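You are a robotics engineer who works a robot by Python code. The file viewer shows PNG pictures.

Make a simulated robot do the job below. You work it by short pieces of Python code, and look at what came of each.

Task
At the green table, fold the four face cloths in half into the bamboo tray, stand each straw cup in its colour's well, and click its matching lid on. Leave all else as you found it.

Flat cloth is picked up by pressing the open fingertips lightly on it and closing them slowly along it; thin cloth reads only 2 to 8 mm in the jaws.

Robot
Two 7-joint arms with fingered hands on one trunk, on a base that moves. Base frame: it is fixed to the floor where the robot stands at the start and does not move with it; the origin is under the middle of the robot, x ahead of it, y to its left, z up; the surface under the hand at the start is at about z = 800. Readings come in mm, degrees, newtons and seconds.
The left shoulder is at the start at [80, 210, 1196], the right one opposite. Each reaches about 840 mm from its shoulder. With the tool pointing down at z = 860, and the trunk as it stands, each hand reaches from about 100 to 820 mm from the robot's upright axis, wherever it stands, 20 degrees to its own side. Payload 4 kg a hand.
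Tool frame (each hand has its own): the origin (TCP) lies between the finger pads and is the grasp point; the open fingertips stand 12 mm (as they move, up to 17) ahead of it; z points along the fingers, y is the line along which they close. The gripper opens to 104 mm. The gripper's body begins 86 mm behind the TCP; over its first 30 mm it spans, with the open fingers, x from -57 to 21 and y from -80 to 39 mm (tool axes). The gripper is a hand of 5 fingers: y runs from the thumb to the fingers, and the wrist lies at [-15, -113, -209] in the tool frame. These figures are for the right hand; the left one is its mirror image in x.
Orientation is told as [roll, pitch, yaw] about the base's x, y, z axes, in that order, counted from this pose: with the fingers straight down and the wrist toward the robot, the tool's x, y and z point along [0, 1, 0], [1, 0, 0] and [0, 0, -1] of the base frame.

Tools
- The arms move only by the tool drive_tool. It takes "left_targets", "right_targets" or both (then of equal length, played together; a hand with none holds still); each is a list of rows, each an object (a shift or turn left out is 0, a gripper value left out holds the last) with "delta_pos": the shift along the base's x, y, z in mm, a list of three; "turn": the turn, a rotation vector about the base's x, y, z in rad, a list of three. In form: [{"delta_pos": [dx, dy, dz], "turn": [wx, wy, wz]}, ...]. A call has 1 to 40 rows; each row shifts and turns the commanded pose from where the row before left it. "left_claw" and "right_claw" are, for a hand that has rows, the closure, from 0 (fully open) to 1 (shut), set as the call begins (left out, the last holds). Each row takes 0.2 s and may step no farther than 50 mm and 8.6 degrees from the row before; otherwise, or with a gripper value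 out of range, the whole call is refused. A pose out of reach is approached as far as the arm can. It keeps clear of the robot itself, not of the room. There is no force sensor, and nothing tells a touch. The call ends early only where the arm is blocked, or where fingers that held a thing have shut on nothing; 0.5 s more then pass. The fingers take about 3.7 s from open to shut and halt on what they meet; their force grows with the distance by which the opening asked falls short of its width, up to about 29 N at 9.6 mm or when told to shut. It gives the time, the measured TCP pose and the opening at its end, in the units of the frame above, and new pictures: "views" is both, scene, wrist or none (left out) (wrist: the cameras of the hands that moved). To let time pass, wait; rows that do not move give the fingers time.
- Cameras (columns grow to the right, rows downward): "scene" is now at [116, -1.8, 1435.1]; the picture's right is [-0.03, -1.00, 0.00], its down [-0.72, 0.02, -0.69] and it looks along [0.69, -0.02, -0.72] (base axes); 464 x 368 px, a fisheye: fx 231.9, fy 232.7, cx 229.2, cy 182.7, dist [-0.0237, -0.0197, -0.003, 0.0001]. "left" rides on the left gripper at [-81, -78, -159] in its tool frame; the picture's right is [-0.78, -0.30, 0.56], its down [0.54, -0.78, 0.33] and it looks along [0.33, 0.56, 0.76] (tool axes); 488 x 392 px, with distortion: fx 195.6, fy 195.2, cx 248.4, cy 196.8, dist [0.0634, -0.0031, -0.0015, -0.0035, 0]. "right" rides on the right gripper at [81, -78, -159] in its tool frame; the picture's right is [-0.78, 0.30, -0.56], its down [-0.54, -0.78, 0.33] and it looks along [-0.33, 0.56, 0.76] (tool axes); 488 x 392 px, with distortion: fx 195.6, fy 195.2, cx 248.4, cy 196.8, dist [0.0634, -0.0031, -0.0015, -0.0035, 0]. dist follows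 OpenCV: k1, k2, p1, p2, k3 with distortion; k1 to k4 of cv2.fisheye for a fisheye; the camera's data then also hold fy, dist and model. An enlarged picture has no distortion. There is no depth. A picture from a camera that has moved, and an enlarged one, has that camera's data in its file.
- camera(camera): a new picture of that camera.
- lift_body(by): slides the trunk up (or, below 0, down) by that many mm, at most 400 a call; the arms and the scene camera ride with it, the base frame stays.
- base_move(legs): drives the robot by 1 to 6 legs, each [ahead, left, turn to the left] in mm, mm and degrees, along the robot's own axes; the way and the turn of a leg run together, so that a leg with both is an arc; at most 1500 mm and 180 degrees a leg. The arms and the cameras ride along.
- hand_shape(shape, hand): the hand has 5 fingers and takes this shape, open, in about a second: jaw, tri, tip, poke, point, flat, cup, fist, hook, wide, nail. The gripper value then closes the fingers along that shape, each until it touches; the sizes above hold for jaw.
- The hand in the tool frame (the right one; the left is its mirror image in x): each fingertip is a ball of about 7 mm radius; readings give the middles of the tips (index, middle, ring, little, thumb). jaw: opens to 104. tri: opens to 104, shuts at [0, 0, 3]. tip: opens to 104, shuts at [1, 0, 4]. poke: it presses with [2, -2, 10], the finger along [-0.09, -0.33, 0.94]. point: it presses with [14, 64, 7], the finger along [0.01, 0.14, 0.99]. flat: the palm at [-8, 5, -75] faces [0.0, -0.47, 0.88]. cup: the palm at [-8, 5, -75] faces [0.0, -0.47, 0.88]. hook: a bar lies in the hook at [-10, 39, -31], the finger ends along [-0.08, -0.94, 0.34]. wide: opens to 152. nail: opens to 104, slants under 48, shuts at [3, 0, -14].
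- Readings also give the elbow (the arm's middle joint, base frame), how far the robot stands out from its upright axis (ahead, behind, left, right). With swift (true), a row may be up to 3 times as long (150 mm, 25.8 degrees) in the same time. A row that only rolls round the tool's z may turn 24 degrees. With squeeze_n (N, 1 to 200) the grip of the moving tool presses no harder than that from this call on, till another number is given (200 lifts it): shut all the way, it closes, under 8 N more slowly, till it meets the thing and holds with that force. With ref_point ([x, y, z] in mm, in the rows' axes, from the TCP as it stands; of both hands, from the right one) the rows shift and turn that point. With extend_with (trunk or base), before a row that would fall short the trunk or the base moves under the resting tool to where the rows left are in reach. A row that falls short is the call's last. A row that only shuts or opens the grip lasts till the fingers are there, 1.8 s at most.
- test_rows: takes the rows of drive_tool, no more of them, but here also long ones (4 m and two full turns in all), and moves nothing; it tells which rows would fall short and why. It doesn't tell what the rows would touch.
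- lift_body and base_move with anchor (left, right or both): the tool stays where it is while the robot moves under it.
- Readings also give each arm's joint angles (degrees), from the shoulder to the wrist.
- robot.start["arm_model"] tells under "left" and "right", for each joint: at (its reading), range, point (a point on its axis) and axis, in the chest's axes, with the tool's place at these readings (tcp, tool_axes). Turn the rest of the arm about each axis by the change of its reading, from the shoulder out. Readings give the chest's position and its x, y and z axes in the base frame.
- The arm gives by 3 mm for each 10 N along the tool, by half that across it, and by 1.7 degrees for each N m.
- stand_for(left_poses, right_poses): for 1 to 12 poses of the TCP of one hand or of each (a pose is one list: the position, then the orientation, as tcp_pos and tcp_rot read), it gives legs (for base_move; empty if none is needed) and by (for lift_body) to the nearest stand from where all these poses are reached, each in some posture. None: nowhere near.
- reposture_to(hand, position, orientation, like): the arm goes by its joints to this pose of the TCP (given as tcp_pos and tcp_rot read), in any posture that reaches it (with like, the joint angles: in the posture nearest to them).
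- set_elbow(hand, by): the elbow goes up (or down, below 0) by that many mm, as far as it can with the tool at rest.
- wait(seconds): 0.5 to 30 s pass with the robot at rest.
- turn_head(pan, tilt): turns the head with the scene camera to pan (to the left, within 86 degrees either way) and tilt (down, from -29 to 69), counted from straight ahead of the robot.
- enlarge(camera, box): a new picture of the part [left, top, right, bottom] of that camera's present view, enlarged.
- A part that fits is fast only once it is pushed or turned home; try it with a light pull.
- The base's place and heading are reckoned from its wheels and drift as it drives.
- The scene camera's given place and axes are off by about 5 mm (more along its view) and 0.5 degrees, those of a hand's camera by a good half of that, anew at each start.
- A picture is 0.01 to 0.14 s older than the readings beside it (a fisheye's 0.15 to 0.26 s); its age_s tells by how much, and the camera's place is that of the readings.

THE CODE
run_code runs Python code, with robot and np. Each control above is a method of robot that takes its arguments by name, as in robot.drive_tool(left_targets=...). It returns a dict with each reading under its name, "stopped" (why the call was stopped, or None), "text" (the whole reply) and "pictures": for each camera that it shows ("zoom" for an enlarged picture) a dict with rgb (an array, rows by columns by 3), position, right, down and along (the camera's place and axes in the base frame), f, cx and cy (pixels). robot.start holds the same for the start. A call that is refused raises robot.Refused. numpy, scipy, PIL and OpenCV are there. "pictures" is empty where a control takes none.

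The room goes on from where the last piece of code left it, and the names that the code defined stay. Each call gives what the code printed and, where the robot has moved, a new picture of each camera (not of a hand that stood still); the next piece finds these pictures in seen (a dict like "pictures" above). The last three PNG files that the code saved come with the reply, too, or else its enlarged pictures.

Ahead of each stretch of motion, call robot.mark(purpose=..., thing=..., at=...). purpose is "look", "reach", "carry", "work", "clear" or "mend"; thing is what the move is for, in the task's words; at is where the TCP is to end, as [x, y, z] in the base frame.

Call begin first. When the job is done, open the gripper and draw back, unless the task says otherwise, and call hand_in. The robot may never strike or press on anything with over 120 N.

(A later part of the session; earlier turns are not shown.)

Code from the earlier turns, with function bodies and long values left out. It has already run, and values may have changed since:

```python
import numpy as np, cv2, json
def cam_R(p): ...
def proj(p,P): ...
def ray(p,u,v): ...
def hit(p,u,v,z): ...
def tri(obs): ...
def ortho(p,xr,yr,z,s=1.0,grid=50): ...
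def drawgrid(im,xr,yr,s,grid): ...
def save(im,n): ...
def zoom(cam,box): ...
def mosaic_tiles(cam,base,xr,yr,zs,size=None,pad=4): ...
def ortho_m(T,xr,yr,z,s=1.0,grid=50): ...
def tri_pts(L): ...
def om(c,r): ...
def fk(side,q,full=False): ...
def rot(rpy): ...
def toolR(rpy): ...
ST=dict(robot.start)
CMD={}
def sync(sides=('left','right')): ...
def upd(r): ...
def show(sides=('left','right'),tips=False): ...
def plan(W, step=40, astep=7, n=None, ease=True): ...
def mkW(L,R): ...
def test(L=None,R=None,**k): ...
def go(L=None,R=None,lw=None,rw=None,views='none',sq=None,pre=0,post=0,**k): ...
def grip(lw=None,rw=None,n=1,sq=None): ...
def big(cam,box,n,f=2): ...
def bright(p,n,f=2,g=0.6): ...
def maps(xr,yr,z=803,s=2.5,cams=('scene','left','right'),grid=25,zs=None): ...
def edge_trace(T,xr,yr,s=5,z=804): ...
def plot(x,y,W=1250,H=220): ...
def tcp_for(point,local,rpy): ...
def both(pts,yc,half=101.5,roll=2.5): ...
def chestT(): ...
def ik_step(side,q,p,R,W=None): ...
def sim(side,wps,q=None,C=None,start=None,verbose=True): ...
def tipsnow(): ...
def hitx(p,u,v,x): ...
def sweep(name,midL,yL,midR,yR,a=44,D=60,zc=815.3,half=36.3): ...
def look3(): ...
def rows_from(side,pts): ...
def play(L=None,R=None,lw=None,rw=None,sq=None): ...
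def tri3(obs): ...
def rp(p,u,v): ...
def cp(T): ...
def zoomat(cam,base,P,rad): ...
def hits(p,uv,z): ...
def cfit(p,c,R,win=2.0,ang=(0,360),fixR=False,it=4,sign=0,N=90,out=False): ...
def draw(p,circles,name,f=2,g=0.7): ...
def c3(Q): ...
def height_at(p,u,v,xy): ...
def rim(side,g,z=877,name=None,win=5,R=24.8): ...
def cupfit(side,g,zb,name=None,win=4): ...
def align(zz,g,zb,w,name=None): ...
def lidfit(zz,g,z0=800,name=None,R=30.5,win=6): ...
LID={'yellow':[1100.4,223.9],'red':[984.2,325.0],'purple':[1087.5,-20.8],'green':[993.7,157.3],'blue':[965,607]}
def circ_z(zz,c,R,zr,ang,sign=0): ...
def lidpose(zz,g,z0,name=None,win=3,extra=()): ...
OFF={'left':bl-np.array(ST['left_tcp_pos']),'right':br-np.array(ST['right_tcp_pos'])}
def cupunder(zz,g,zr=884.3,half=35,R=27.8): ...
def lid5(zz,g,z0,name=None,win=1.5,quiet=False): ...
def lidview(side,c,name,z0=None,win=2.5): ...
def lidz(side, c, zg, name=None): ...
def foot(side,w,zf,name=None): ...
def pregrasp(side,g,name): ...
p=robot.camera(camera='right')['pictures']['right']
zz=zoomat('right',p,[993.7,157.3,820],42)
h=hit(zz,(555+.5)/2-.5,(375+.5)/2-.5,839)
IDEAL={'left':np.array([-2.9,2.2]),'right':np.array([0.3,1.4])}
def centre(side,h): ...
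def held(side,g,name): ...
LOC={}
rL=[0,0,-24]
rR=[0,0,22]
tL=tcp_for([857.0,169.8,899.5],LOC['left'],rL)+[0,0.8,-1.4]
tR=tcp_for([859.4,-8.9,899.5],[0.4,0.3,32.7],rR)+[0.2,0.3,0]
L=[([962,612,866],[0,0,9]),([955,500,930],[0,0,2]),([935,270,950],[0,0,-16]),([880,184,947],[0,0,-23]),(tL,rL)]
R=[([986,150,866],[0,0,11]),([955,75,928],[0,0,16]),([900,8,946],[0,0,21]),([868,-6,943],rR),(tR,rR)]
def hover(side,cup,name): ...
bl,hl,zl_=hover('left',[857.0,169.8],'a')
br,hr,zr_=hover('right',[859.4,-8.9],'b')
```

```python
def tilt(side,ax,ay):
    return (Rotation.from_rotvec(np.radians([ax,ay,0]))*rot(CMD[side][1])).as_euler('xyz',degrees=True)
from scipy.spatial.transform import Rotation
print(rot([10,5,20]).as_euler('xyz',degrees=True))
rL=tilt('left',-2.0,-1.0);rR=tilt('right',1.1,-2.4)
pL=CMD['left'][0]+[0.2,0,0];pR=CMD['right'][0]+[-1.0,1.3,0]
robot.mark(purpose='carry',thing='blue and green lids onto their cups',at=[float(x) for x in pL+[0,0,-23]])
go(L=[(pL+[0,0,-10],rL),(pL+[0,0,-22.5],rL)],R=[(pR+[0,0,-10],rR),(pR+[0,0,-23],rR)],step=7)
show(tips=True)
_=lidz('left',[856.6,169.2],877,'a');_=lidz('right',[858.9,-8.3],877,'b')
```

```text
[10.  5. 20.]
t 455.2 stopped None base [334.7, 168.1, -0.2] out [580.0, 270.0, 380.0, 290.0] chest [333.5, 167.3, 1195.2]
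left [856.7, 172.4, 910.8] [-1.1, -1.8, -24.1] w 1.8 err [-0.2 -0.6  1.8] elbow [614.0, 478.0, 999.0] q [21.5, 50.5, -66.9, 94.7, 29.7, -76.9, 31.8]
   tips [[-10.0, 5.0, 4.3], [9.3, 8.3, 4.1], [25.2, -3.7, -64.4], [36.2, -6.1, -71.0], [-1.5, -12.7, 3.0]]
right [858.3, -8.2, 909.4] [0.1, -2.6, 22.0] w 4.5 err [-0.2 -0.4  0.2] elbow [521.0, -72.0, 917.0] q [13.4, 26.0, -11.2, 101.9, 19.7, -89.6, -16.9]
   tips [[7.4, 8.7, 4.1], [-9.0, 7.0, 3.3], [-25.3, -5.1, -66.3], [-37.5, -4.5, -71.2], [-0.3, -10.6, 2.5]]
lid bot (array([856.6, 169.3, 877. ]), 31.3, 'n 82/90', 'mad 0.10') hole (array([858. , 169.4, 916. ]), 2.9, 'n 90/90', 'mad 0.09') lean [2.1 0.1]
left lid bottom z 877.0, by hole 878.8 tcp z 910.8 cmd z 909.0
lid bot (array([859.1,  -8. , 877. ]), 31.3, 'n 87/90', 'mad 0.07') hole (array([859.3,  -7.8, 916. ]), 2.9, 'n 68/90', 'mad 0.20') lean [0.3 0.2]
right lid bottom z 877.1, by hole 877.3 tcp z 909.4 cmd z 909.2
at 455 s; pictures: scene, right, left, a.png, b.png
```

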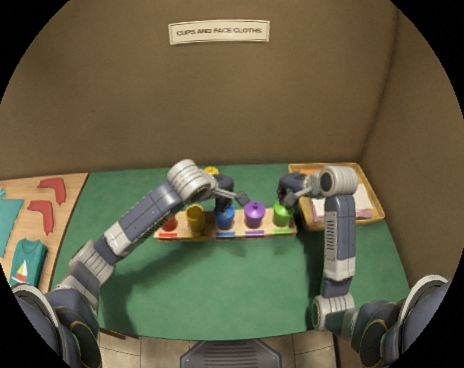

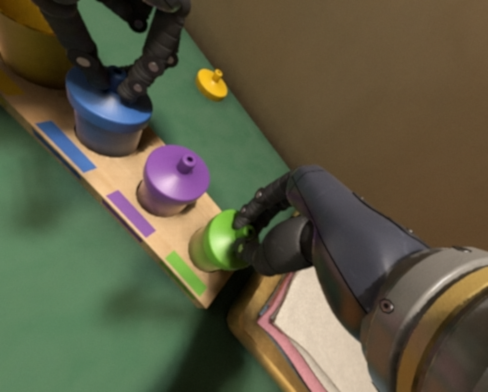

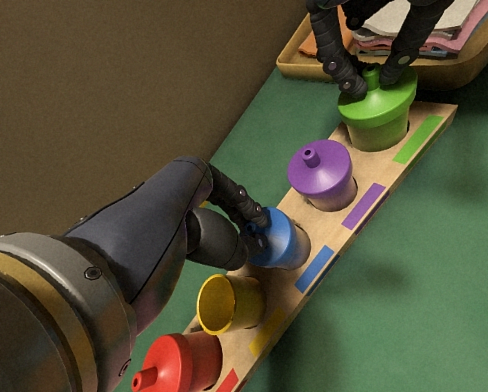

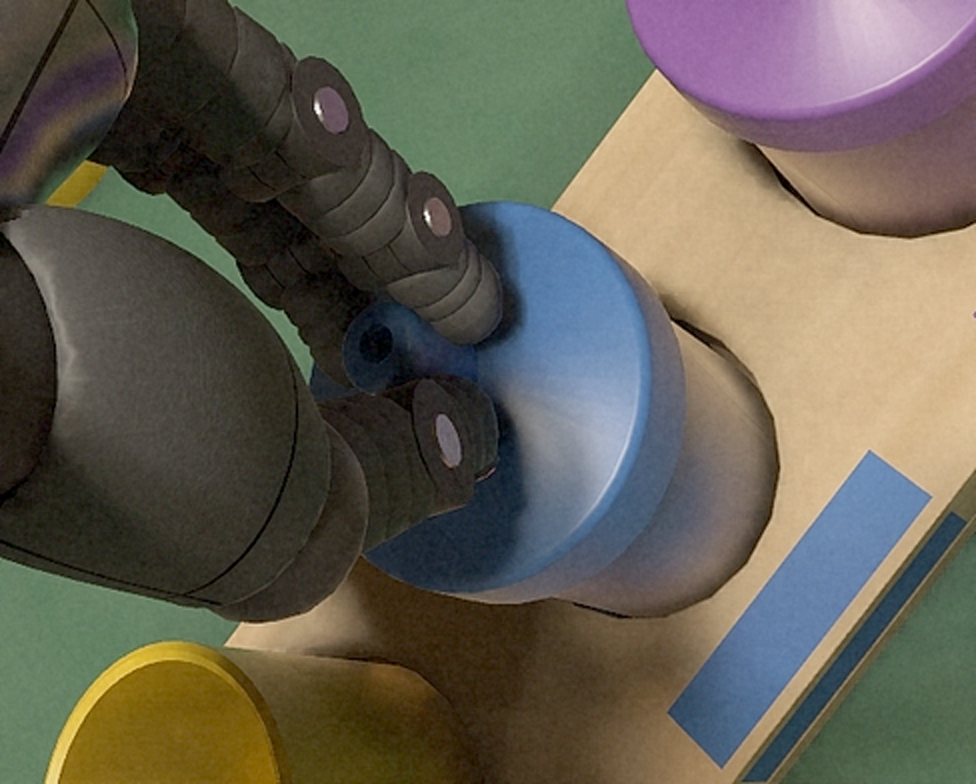

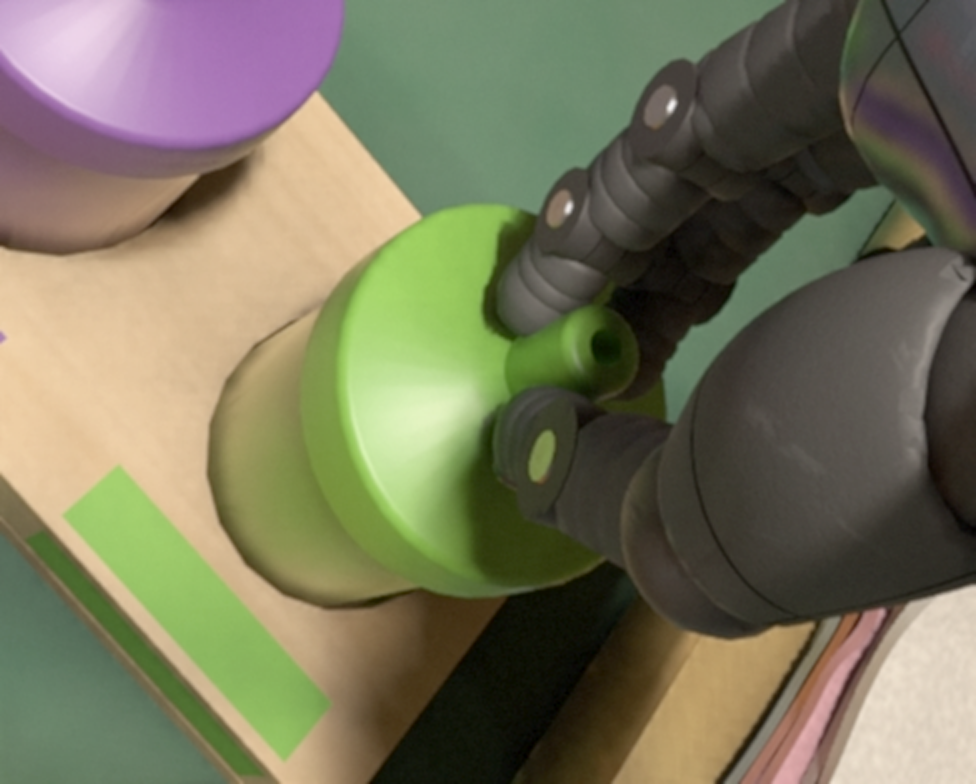

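```python
robot.mark(purpose='work',thing='press the blue and green lids home',at=[float(x) for x in CMD['left'][0]+[0,0,-21]])
go(L=[(CMD['left'][0]+[0,0,-21],None)],R=[(CMD['right'][0]+[0,0,-21],None)],step=3.5,ease=False)
show(tips=True)
_=lidz('left',[856.6,169.3],875.5,'a');_=lidz('right',[859.1,-8.0],875.5,'b')
```

```text
t 456.7 stopped None base [334.7, 168.1, -0.2] out [580.0, 270.0, 380.0, 290.0] chest [327.2, 168.0, 1195.6]
left [855.8, 172.6, 904.6] [-1.2, -3.0, -24.0] w 3.0 err [-1.1 -0.4 16.6] elbow [610.0, 480.0, 996.0] q [22.4, 49.7, -68.3, 93.9, 28.8, -74.3, 31.8]
   tips [[-9.2, 3.1, 3.7], [8.3, 8.4, 3.7], [25.2, -3.7, -64.4], [36.2, -6.1, -71.0], [-1.5, -12.7, 3.0]]
right [858.0, -8.6, 904.6] [-0.4, -4.0, 21.8] w 6.6 err [-0.5 -0.8 16.4] elbow [514.0, -71.0, 915.0] q [13.6, 24.6, -11.2, 101.2, 19.4, -86.6, -17.8]
   tips [[8.9, 9.4, 3.5], [-9.0, 8.4, 3.0], [-25.3, -5.1, -66.3], [-37.5, -4.5, -71.2], [0.0, -10.1, 1.9]]
lid bot (array([855.7, 169.8, 875.5]), 31.3, 'n 86/90', 'mad 0.07') hole (array([856.7, 170. , 914.5]), 2.9, 'n 87/90', 'mad 0.11') lean [1.4 0.3]
left lid bottom z 874.3, by hole 875.8 tcp z 904.6 cmd z 888.0
lid bot (array([858.9,  -7.8, 875.5]), 31.3, 'n 88/90', 'mad 0.07') hole (array([859. ,  -7.9, 914.5]), 2.9, 'n 73/90', 'mad 0.23') lean [ 0.1 -0.2]
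right lid bottom z 875.2, by hole 875.4 tcp z 904.6 cmd z 888.2
at 457 s; pictures: scene, right, left, a.png, b.png
```

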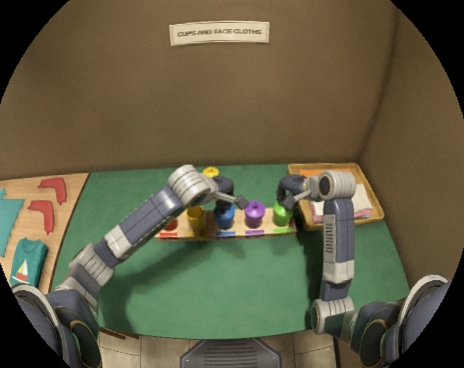

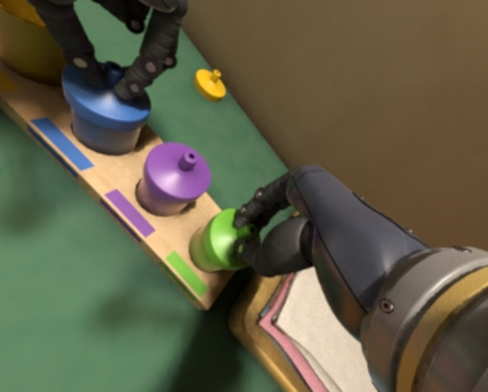

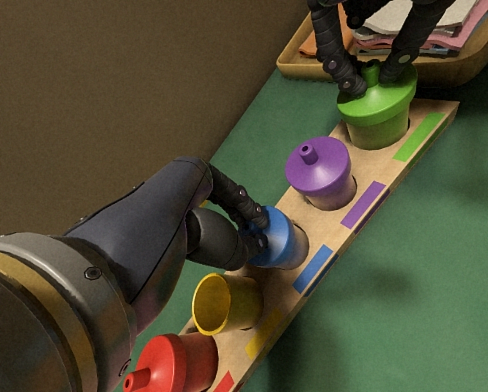

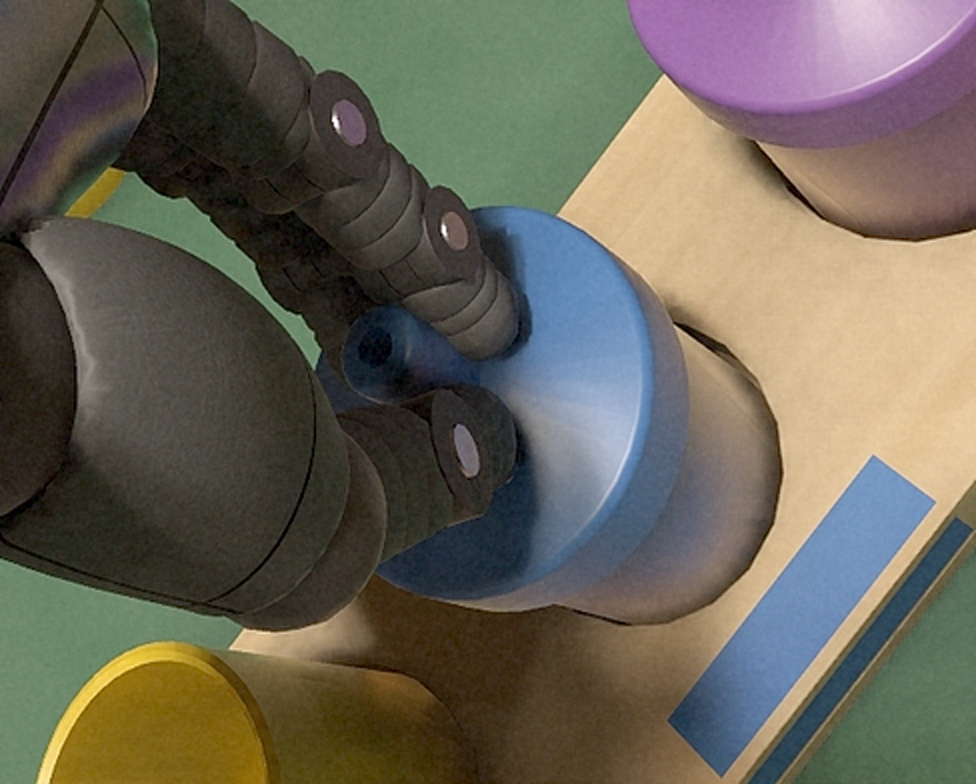

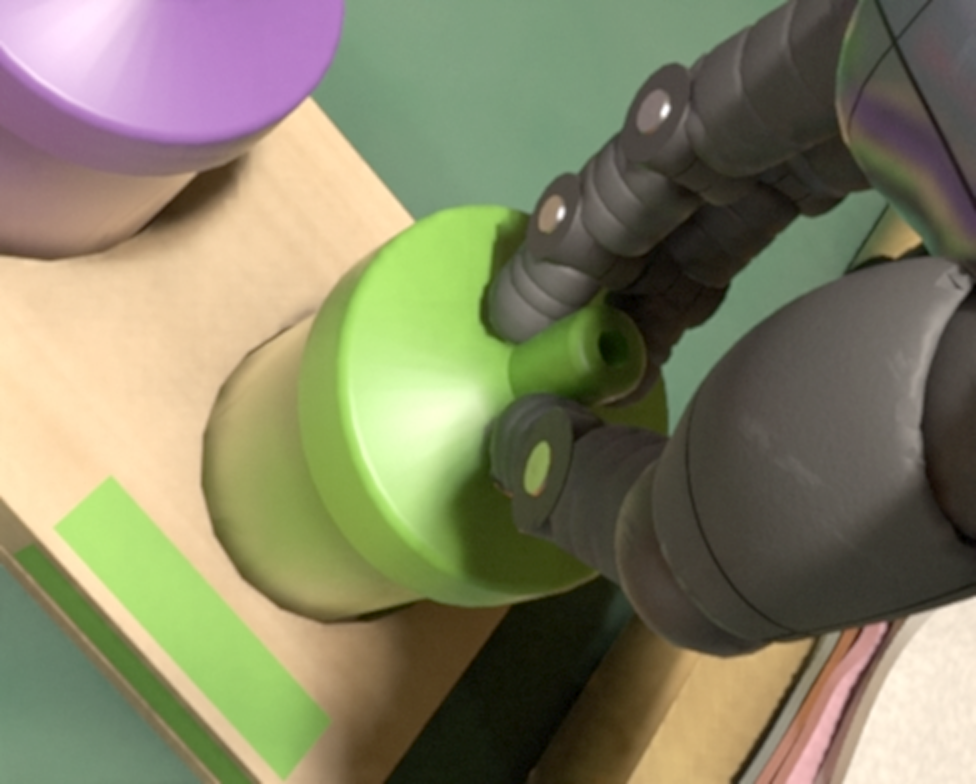

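```python
robot.mark(purpose='work',thing='light pull on the blue and green lids',at=[857,173,918])
go(L=[([*CMD['left'][0][:2],917.3],None)],R=[([*CMD['right'][0][:2],918.0],None)],step=9)
show(tips=True)
_=lidz('left',[856.3,169.5],888.5,'a');_=lidz('right',[859.1,-8.0],888.5,'b')
ps=robot.camera(camera='scene')['pictures']['scene']
s1=zoomat('scene',ps,[855,75,860],120);bright(s1,'c',2,0.7)
```

```text
t 458.1 stopped None base [334.7, 168.1, -0.2] out [580.0, 270.0, 380.0, 290.0] chest [334.0, 167.2, 1195.0]
left [857.1, 172.6, 918.4] [-1.1, -1.8, -24.1] w 2.4 err [ 0.2 -0.4  1.1] elbow [618.0, 479.0, 1003.0] q [21.3, 51.7, -66.4, 95.1, 30.7, -77.9, 32.1]
   tips [[-10.8, 5.1, 4.6], [7.1, 9.1, 4.0], [25.2, -3.7, -64.4], [36.2, -6.1, -71.0], [-1.5, -12.7, 3.0]]
right [858.1, -8.2, 918.5] [0.1, -2.6, 21.9] w 5.4 err [-0.4 -0.4  0.5] elbow [527.0, -73.0, 919.0] q [13.3, 27.1, -11.0, 102.6, 19.8, -91.3, -16.2]
   tips [[9.5, 10.1, 5.7], [-8.6, 7.6, 4.1], [-25.3, -5.1, -66.3], [-37.5, -4.5, -71.2], [0.0, -10.1, 1.9]]
lid bot (array([856.6, 169.7, 888.5]), 31.3, 'n 86/90', 'mad 0.11') hole (array([858.1, 169.7, 927.5]), 2.9, 'n 85/90', 'mad 0.07') lean [2.2 0. ]
left lid bottom z 889.1, by hole 890.8 tcp z 918.4 cmd z 917.3
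lid bot (array([858.2,  -7.2, 888.5]), 31.3, 'n 86/90', 'mad 0.07') hole (array([858.8,  -7.1, 927.5]), 2.9, 'n 77/90', 'mad 0.16') lean [0.8 0.1]
right lid bottom z 886.8, by hole 887.7 tcp z 918.5 cmd z 918.0
at 458 s; pictures: scene, right, left, a.png, b.png, c.png
```

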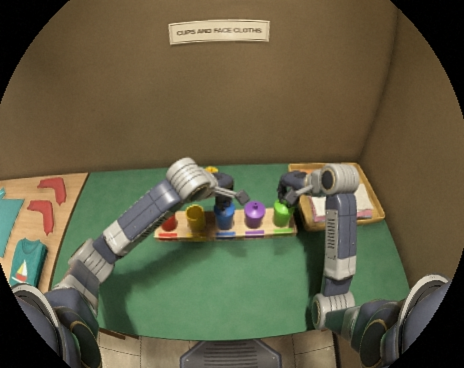

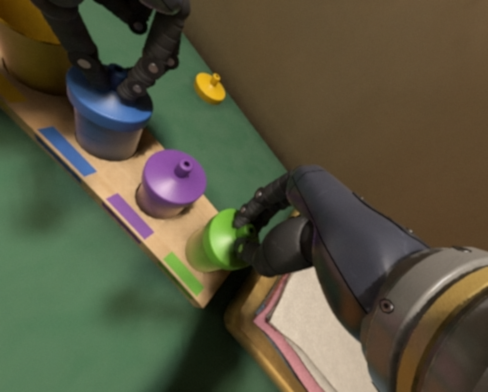

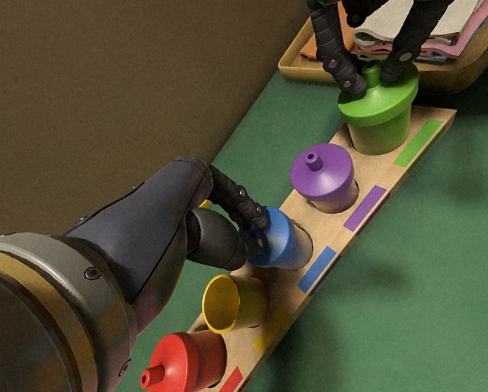

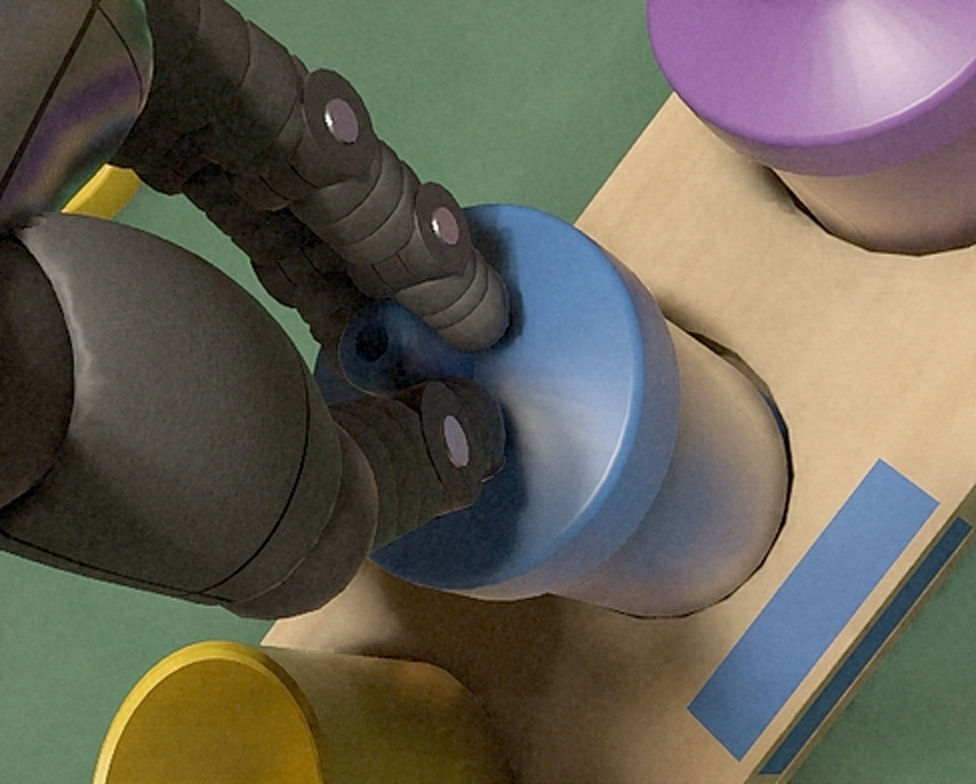

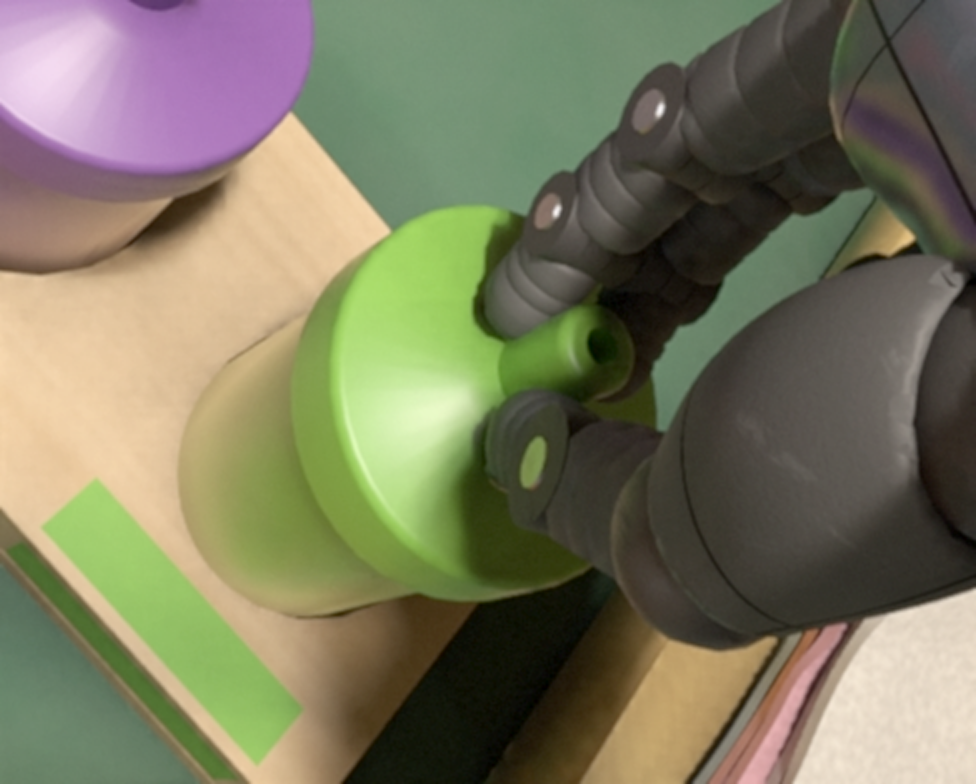

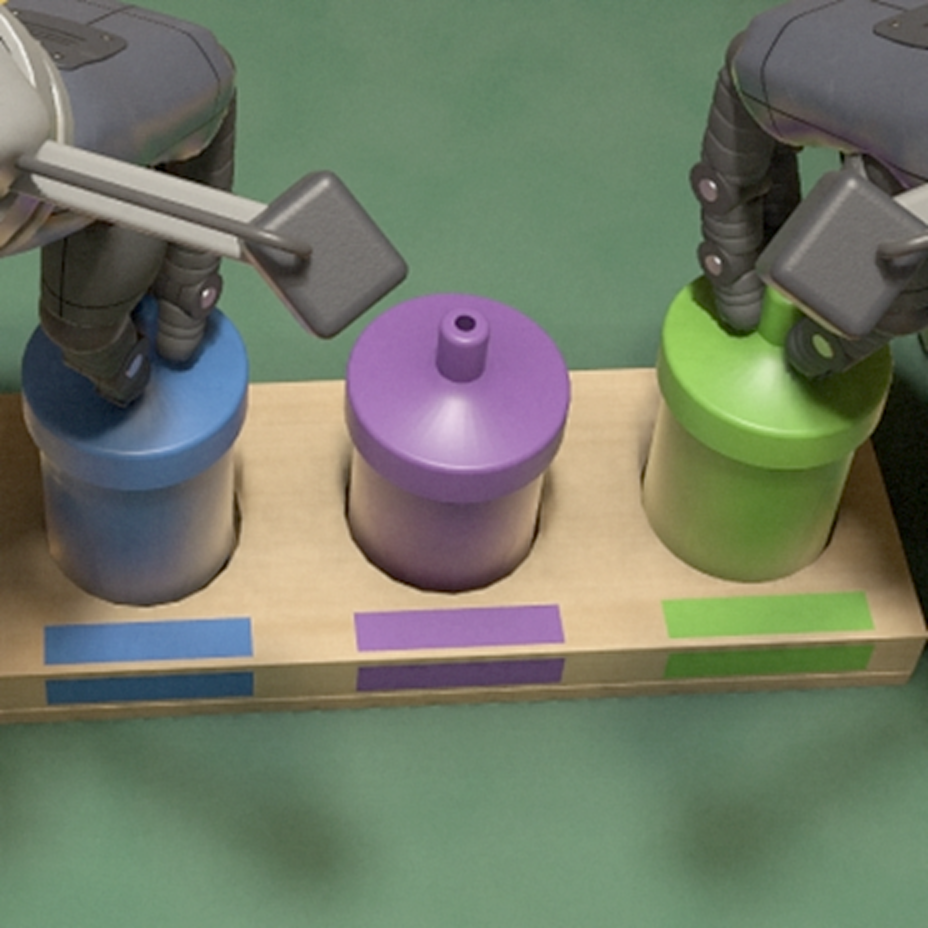

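```python
pl=robot.camera(camera='left')['pictures']['left'];pr=robot.camera(camera='right')['pictures']['right']
z1=zoomat('left',pl,[858,-8,860],48);bright(z1,'a',2,0.6)
z2=zoomat('right',pr,[852,-8,830],32);bright(z2,'b',2,0.6)
z3=zoomat('right',pr,[857,170,860],48);bright(z3,'c',2,0.6)
```

```text
at 458 s; pictures: a.png, b.png, c.png
```

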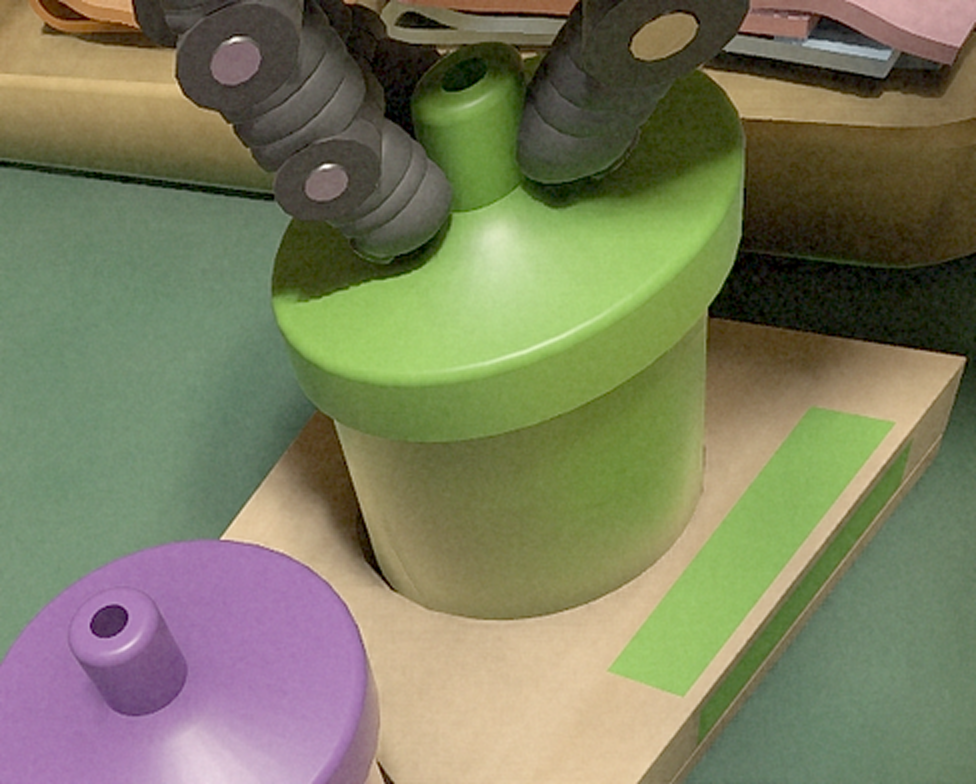

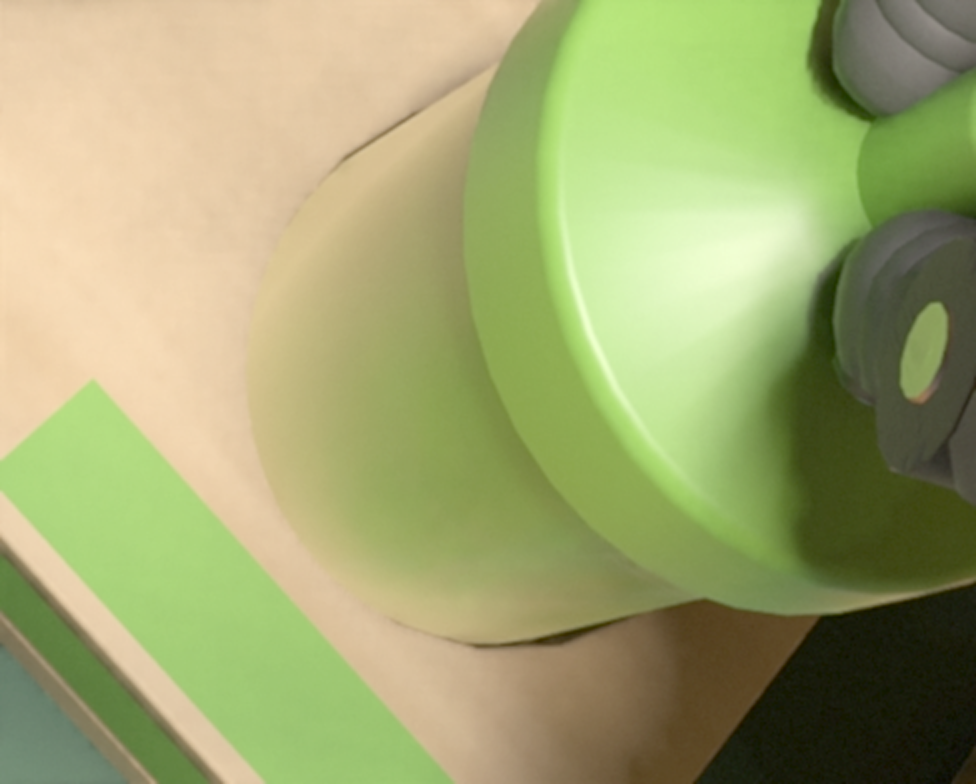

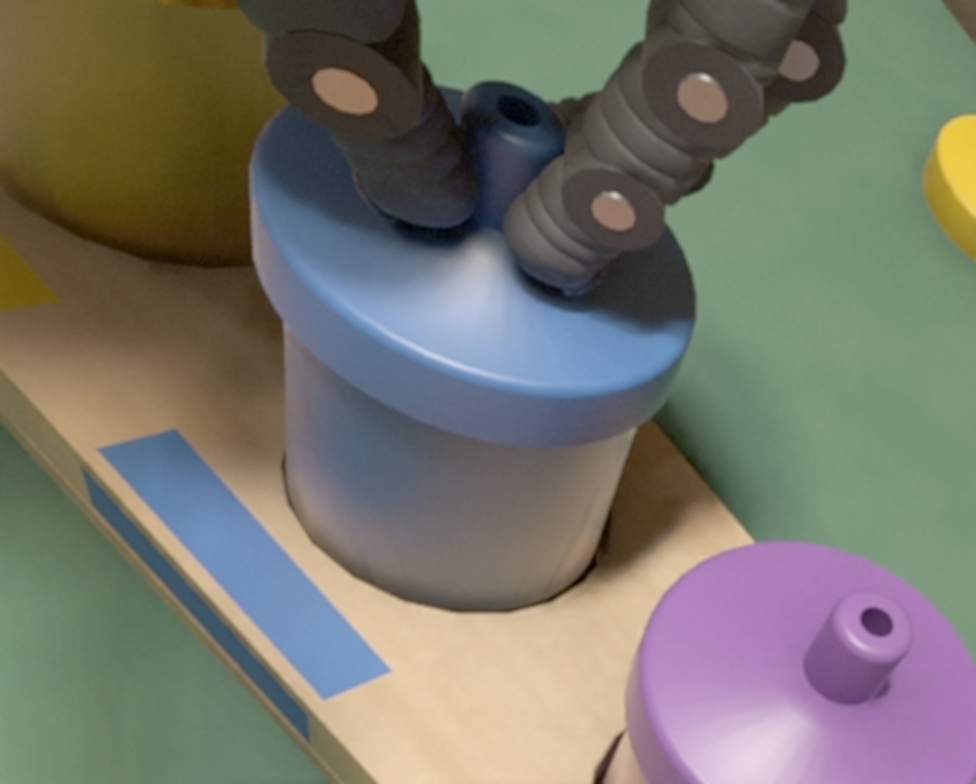

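```python
robot.mark(purpose='work',thing='set the blue and green cups back after the pull',at=[857,173,903.5])
cL=CMD['left'][0].copy();cR=CMD['right'][0].copy()
go(L=[([cL[0]-0.2,cL[1],912],None),([cL[0]-0.3,cL[1],902.8],None)],R=[([cR[0]+1.0,cR[1]-0.6,914],None),([cR[0]+0.8,cR[1]-0.5,904.5],None)],step=6)
show()
_=lidz('left',[856.3,169.5],875.5,'a');_=lidz('right',[859.1,-8.0],875.5,'b')
```

```text
t 459.2 stopped None base [334.7, 168.1, -0.2] out [580.0, 270.0, 380.0, 290.0] chest [332.5, 167.4, 1195.3]
left [855.5, 172.7, 906.2] [-1.1, -2.0, -24.0] w 2.4 err [-1.1 -0.3  3.4] elbow [611.0, 479.0, 996.0] q [21.9, 49.9, -67.4, 94.6, 29.1, -76.2, 31.8]
right [858.2, -8.4, 906.7] [0.0, -2.7, 21.9] w 5.4 err [-1.1 -0.1  2.2] elbow [519.0, -72.0, 916.0] q [13.4, 25.6, -11.1, 101.6, 19.6, -88.9, -17.2]
lid bot (array([855.4, 169.9, 875.5]), 31.3, 'n 86/90', 'mad 0.11') hole (array([856.7, 170.1, 914.5]), 2.9, 'n 90/90', 'mad 0.07') lean [1.9 0.2]
left lid bottom z 874.3, by hole 876.2 tcp z 906.2 cmd z 902.8
lid bot (array([858.9,  -7.6, 875.5]), 31.3, 'n 87/90', 'mad 0.10') hole (array([859.5,  -7.8, 914.5]), 2.9, 'n 77/90', 'mad 0.17') lean [ 1.  -0.3]
right lid bottom z 874.9, by hole 875.9 tcp z 906.7 cmd z 904.5
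at 459 s; pictures: scene, right, left, a.png, b.png
```

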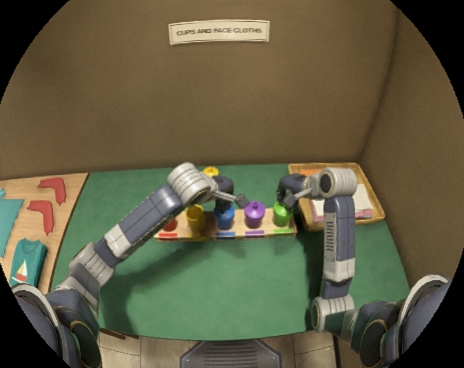

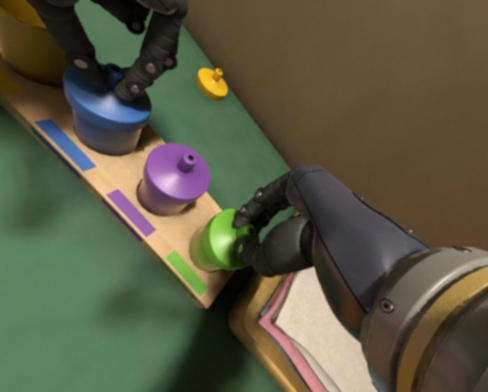

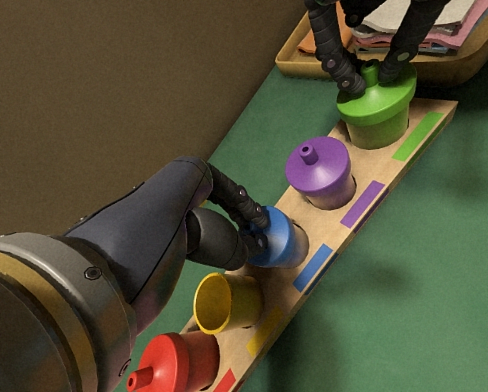

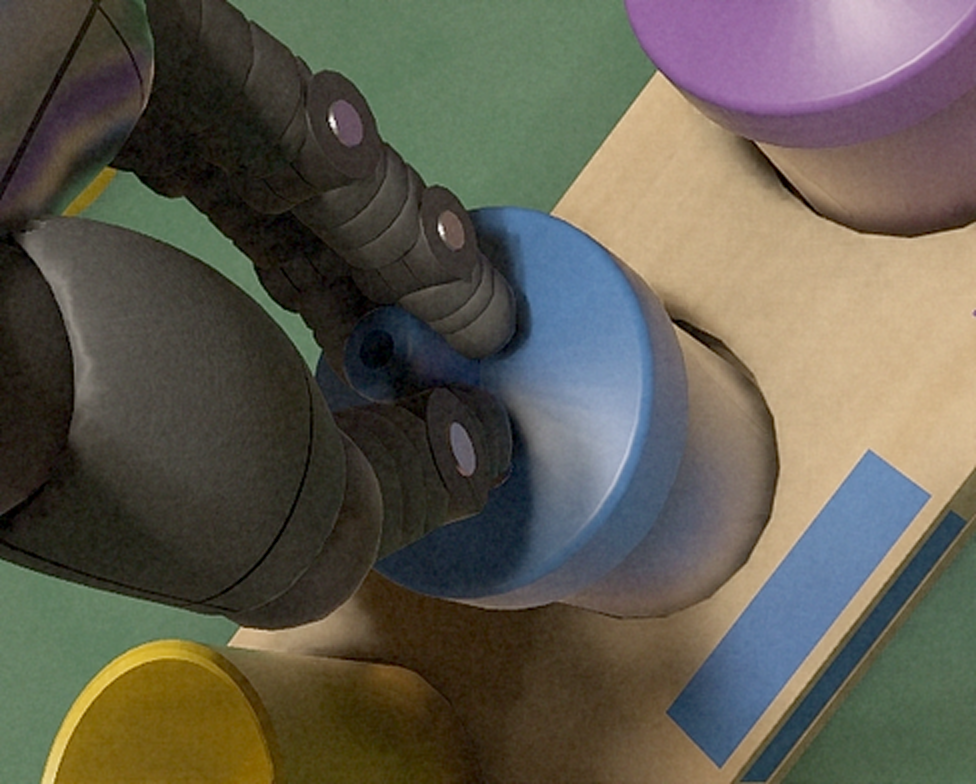

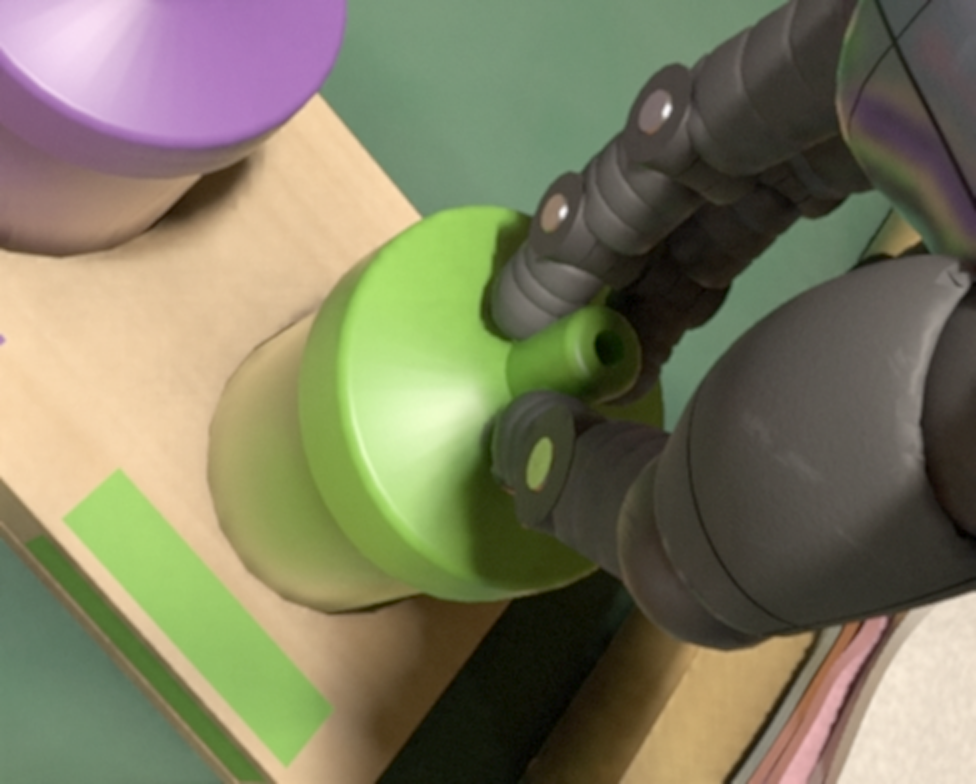

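```python
ps=robot.camera(camera='scene')['pictures']['scene']
s1=zoomat('scene',ps,[1020,-260,815],170);bright(s1,'a',2,0.7)
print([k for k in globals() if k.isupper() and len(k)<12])
```

```text
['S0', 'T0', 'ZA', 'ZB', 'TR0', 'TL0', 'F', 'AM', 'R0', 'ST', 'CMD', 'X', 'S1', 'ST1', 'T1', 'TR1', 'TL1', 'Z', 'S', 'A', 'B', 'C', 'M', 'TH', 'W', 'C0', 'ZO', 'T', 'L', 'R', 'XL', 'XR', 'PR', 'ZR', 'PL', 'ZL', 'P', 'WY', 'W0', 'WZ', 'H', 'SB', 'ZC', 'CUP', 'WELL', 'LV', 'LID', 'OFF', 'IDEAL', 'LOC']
at 459 s; pictures: a.png
```

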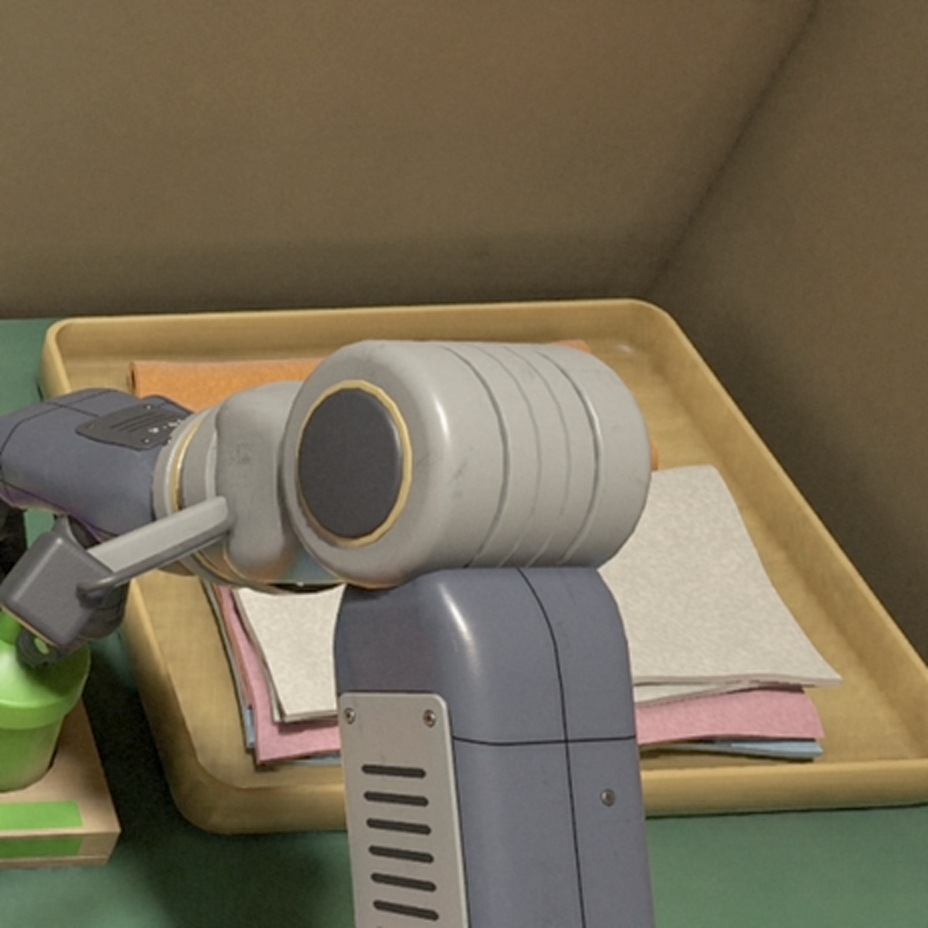

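```python
rY=[0,-13,-12]
tY=tcp_for([1100.4,223.6,830],[-2.9,2.0,3],rY)+[0,0.8,-1.0];print(tY)
L=[([858,174,936],[0,-2,-23]),([905,184,946],[0,-5,-20]),([1060,217,897],[0,-12,-13]),(tY+[0,0,27],rY),(tY,rY)]
R=[([859,-8.5,938],[0,-3,21]),([835,-12,950],[0,-6,18]),([770,-25,945],[0,-17,8]),([752,-29,940],[0,-20,5]),([745,-30,938],[0,-20,5])]
q=sim('left',L);q=sim('right',R)
print(test(L,R)['text'][:300])
```

```text
[1098.4  227.8  831.5]
left [858 174 936] q [ 20.   53.9 -65.   95.1  30.9 -80.6  33.1] elbow [ 626.4  475.5 1012.2] wrist [ 752.8  235.  1141.2] err 0.0
left [905 184 946] q [ 18.8  56.7 -62.5  88.1  30.5 -75.7  32. ] elbow [ 636.2  473.3 1023.3] wrist [ 786.8  243.  1144.6] err 0.0
left [1060  217  897] q [  8.9  62.6 -58.3  49.3  30.4 -47.2  25.3] elbow [ 665.3  434.5 1048.6] wrist [ 912.9  266.4 1078.1] err 0.0
left [1098.4  227.8  858.5] q [  2.   65.1 -56.5  29.6  35.6 -34.5  18.4] elbow [ 676.3  403.4 1059.5] wrist [ 947.4  275.2 1036.9] err 0.0
left [1098.4  227.8  831.5] q [ -0.1  64.1 -56.3  24.4  36.6 -29.9  16.9] elbow [ 674.5  393.4 1054.6] wrist [ 947.4  275.2 1009.9] err 0.0
right [859.   -8.5 938. ] q [ 12.8  29.9 -10.9 102.8  19.5 -93.5 -14.3] elbow [538.9 -75.7 925.5] wrist [ 748.4  -67.1 1141. ] err 0.0
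right [835 -12 950] q [ 13.5  25.5 -10.4 111.1  18.1 -94.4 -12. ] elbow [518.  -72.3 916.1] wrist [ 711.6  -68.  1146.2] err 0.0
right [770 -25 945] q [ 15.4   1.2  -9.4 131.1  11.5 -79.4 -10.3] elbow [396.8 -42.7 895. ] wrist [ 604.1  -63.5 1111.9] err 0.0
right [752 -29 940] q [ 15.6  -8.   -9.2 135.    9.3 -71.  -10.4] elbow [350.4 -29.7 901. ] wrist [ 575.8  -59.5 1097.8] err 0.0
right [745 -30 938] q [ 15.9 -10.1  -8.7 135.9   9.9 -70.1 -11.5] elbow [340.3 -26.4 903.4] wrist [ 568.8  -60.5 1095.8] err 0.0
every row is in reach
every row is in reach
left fingertips at the last pose, as now bent (base frame): [[1102.0, 216.0, 829.0], [1110.0, 233.0, 830.0], [1086.0, 255.0, 895.0], [1085.0, 268.0, 900.0], [1088.0, 228.0, 827.0]]
right fingertips at the last pose, as now bent (base frame): [[755.0, -21.0, 938.0], [755.0, -39.
at 459 s; pictures: scene
```

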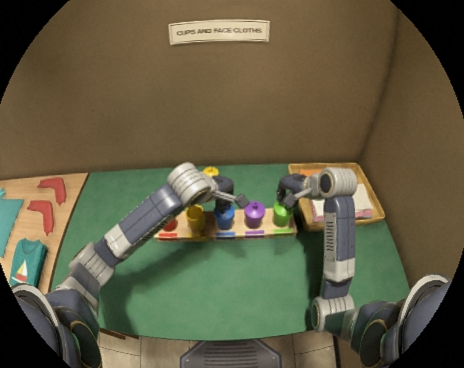

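```python
tY=tY+[-0.3,0,2.0]
L=[([858,174,936],[0,-2,-23]),([905,184,946],[0,-5,-20]),([1060,217,897],[0,-12,-13]),(tY+[0,0,27],rY),(tY,rY)]
R=[([859,-8.5,938],[0,-3,21]),([838,-14,950],[0,-5,18]),([790,-38,947],[0,-9,8]),([775,-46,944],[0,-10,5]),([770,-48,943],[0,-10,5])]
robot.mark(purpose='clear',thing='blue and green lids',at=[858,174,936])
grip(lw=32,rw=32)
robot.mark(purpose='reach',thing='yellow lid',at=[float(x) for x in tY])
go(L=L,R=R,step=34)
show(tips=True)
bl,hl=pregrasp('left',LID['yellow'],'a');tL=centre('left',hl)
ps=robot.camera(camera='scene')['pictures']['scene']
s1=zoomat('scene',ps,[1020,-260,815],170);bright(s1,'b',2,0.7)
```

```text
t 464.0 stopped None base [334.7, 168.1, -0.2] out [820.0, 270.0, 300.0, 290.0] chest [334.0, 167.1, 1194.8]
left [1098.5, 227.3, 834.3] [-0.2, -12.8, -11.9] w 30.0 err [ 0.4 -0.5  0.8] elbow [673.0, 398.0, 1050.0] q [0.8, 63.4, -54.8, 27.3, 34.1, -31.8, 18.0]
   tips [[-9.2, 22.6, 4.7], [8.7, 24.5, 4.0], [25.5, -7.6, -55.0], [36.8, -8.9, -61.7], [-0.3, -23.8, 3.0]]
right [769.8, -48.5, 943.4] [-0.2, -9.9, 5.0] w 35.1 err [-0.2 -0.5  0.4] elbow [435.0, -52.0, 895.0] q [16.6, 8.7, -8.0, 129.1, 10.6, -91.3, -8.3]
   tips [[8.7, 23.2, 3.3], [-9.0, 22.6, 3.7], [-24.3, -6.3, -55.6], [-35.9, -7.7, -62.9], [1.2, -24.0, 2.2]]
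lid bot (array([1099.4,  222.7,  800. ]), 31.3, 'n 90/90', 'mad 0.07') hole (array([1100.4,  223.1,  839. ]), 2.9, 'n 90/90', 'mad 0.07') lean [1.6 0.5]
hole in tool [-3.7  3.7 -4. ]
left shift [-0.3 -0.8  0. ]
at 464 s; pictures: scene, right, left, a.png, b.png
```

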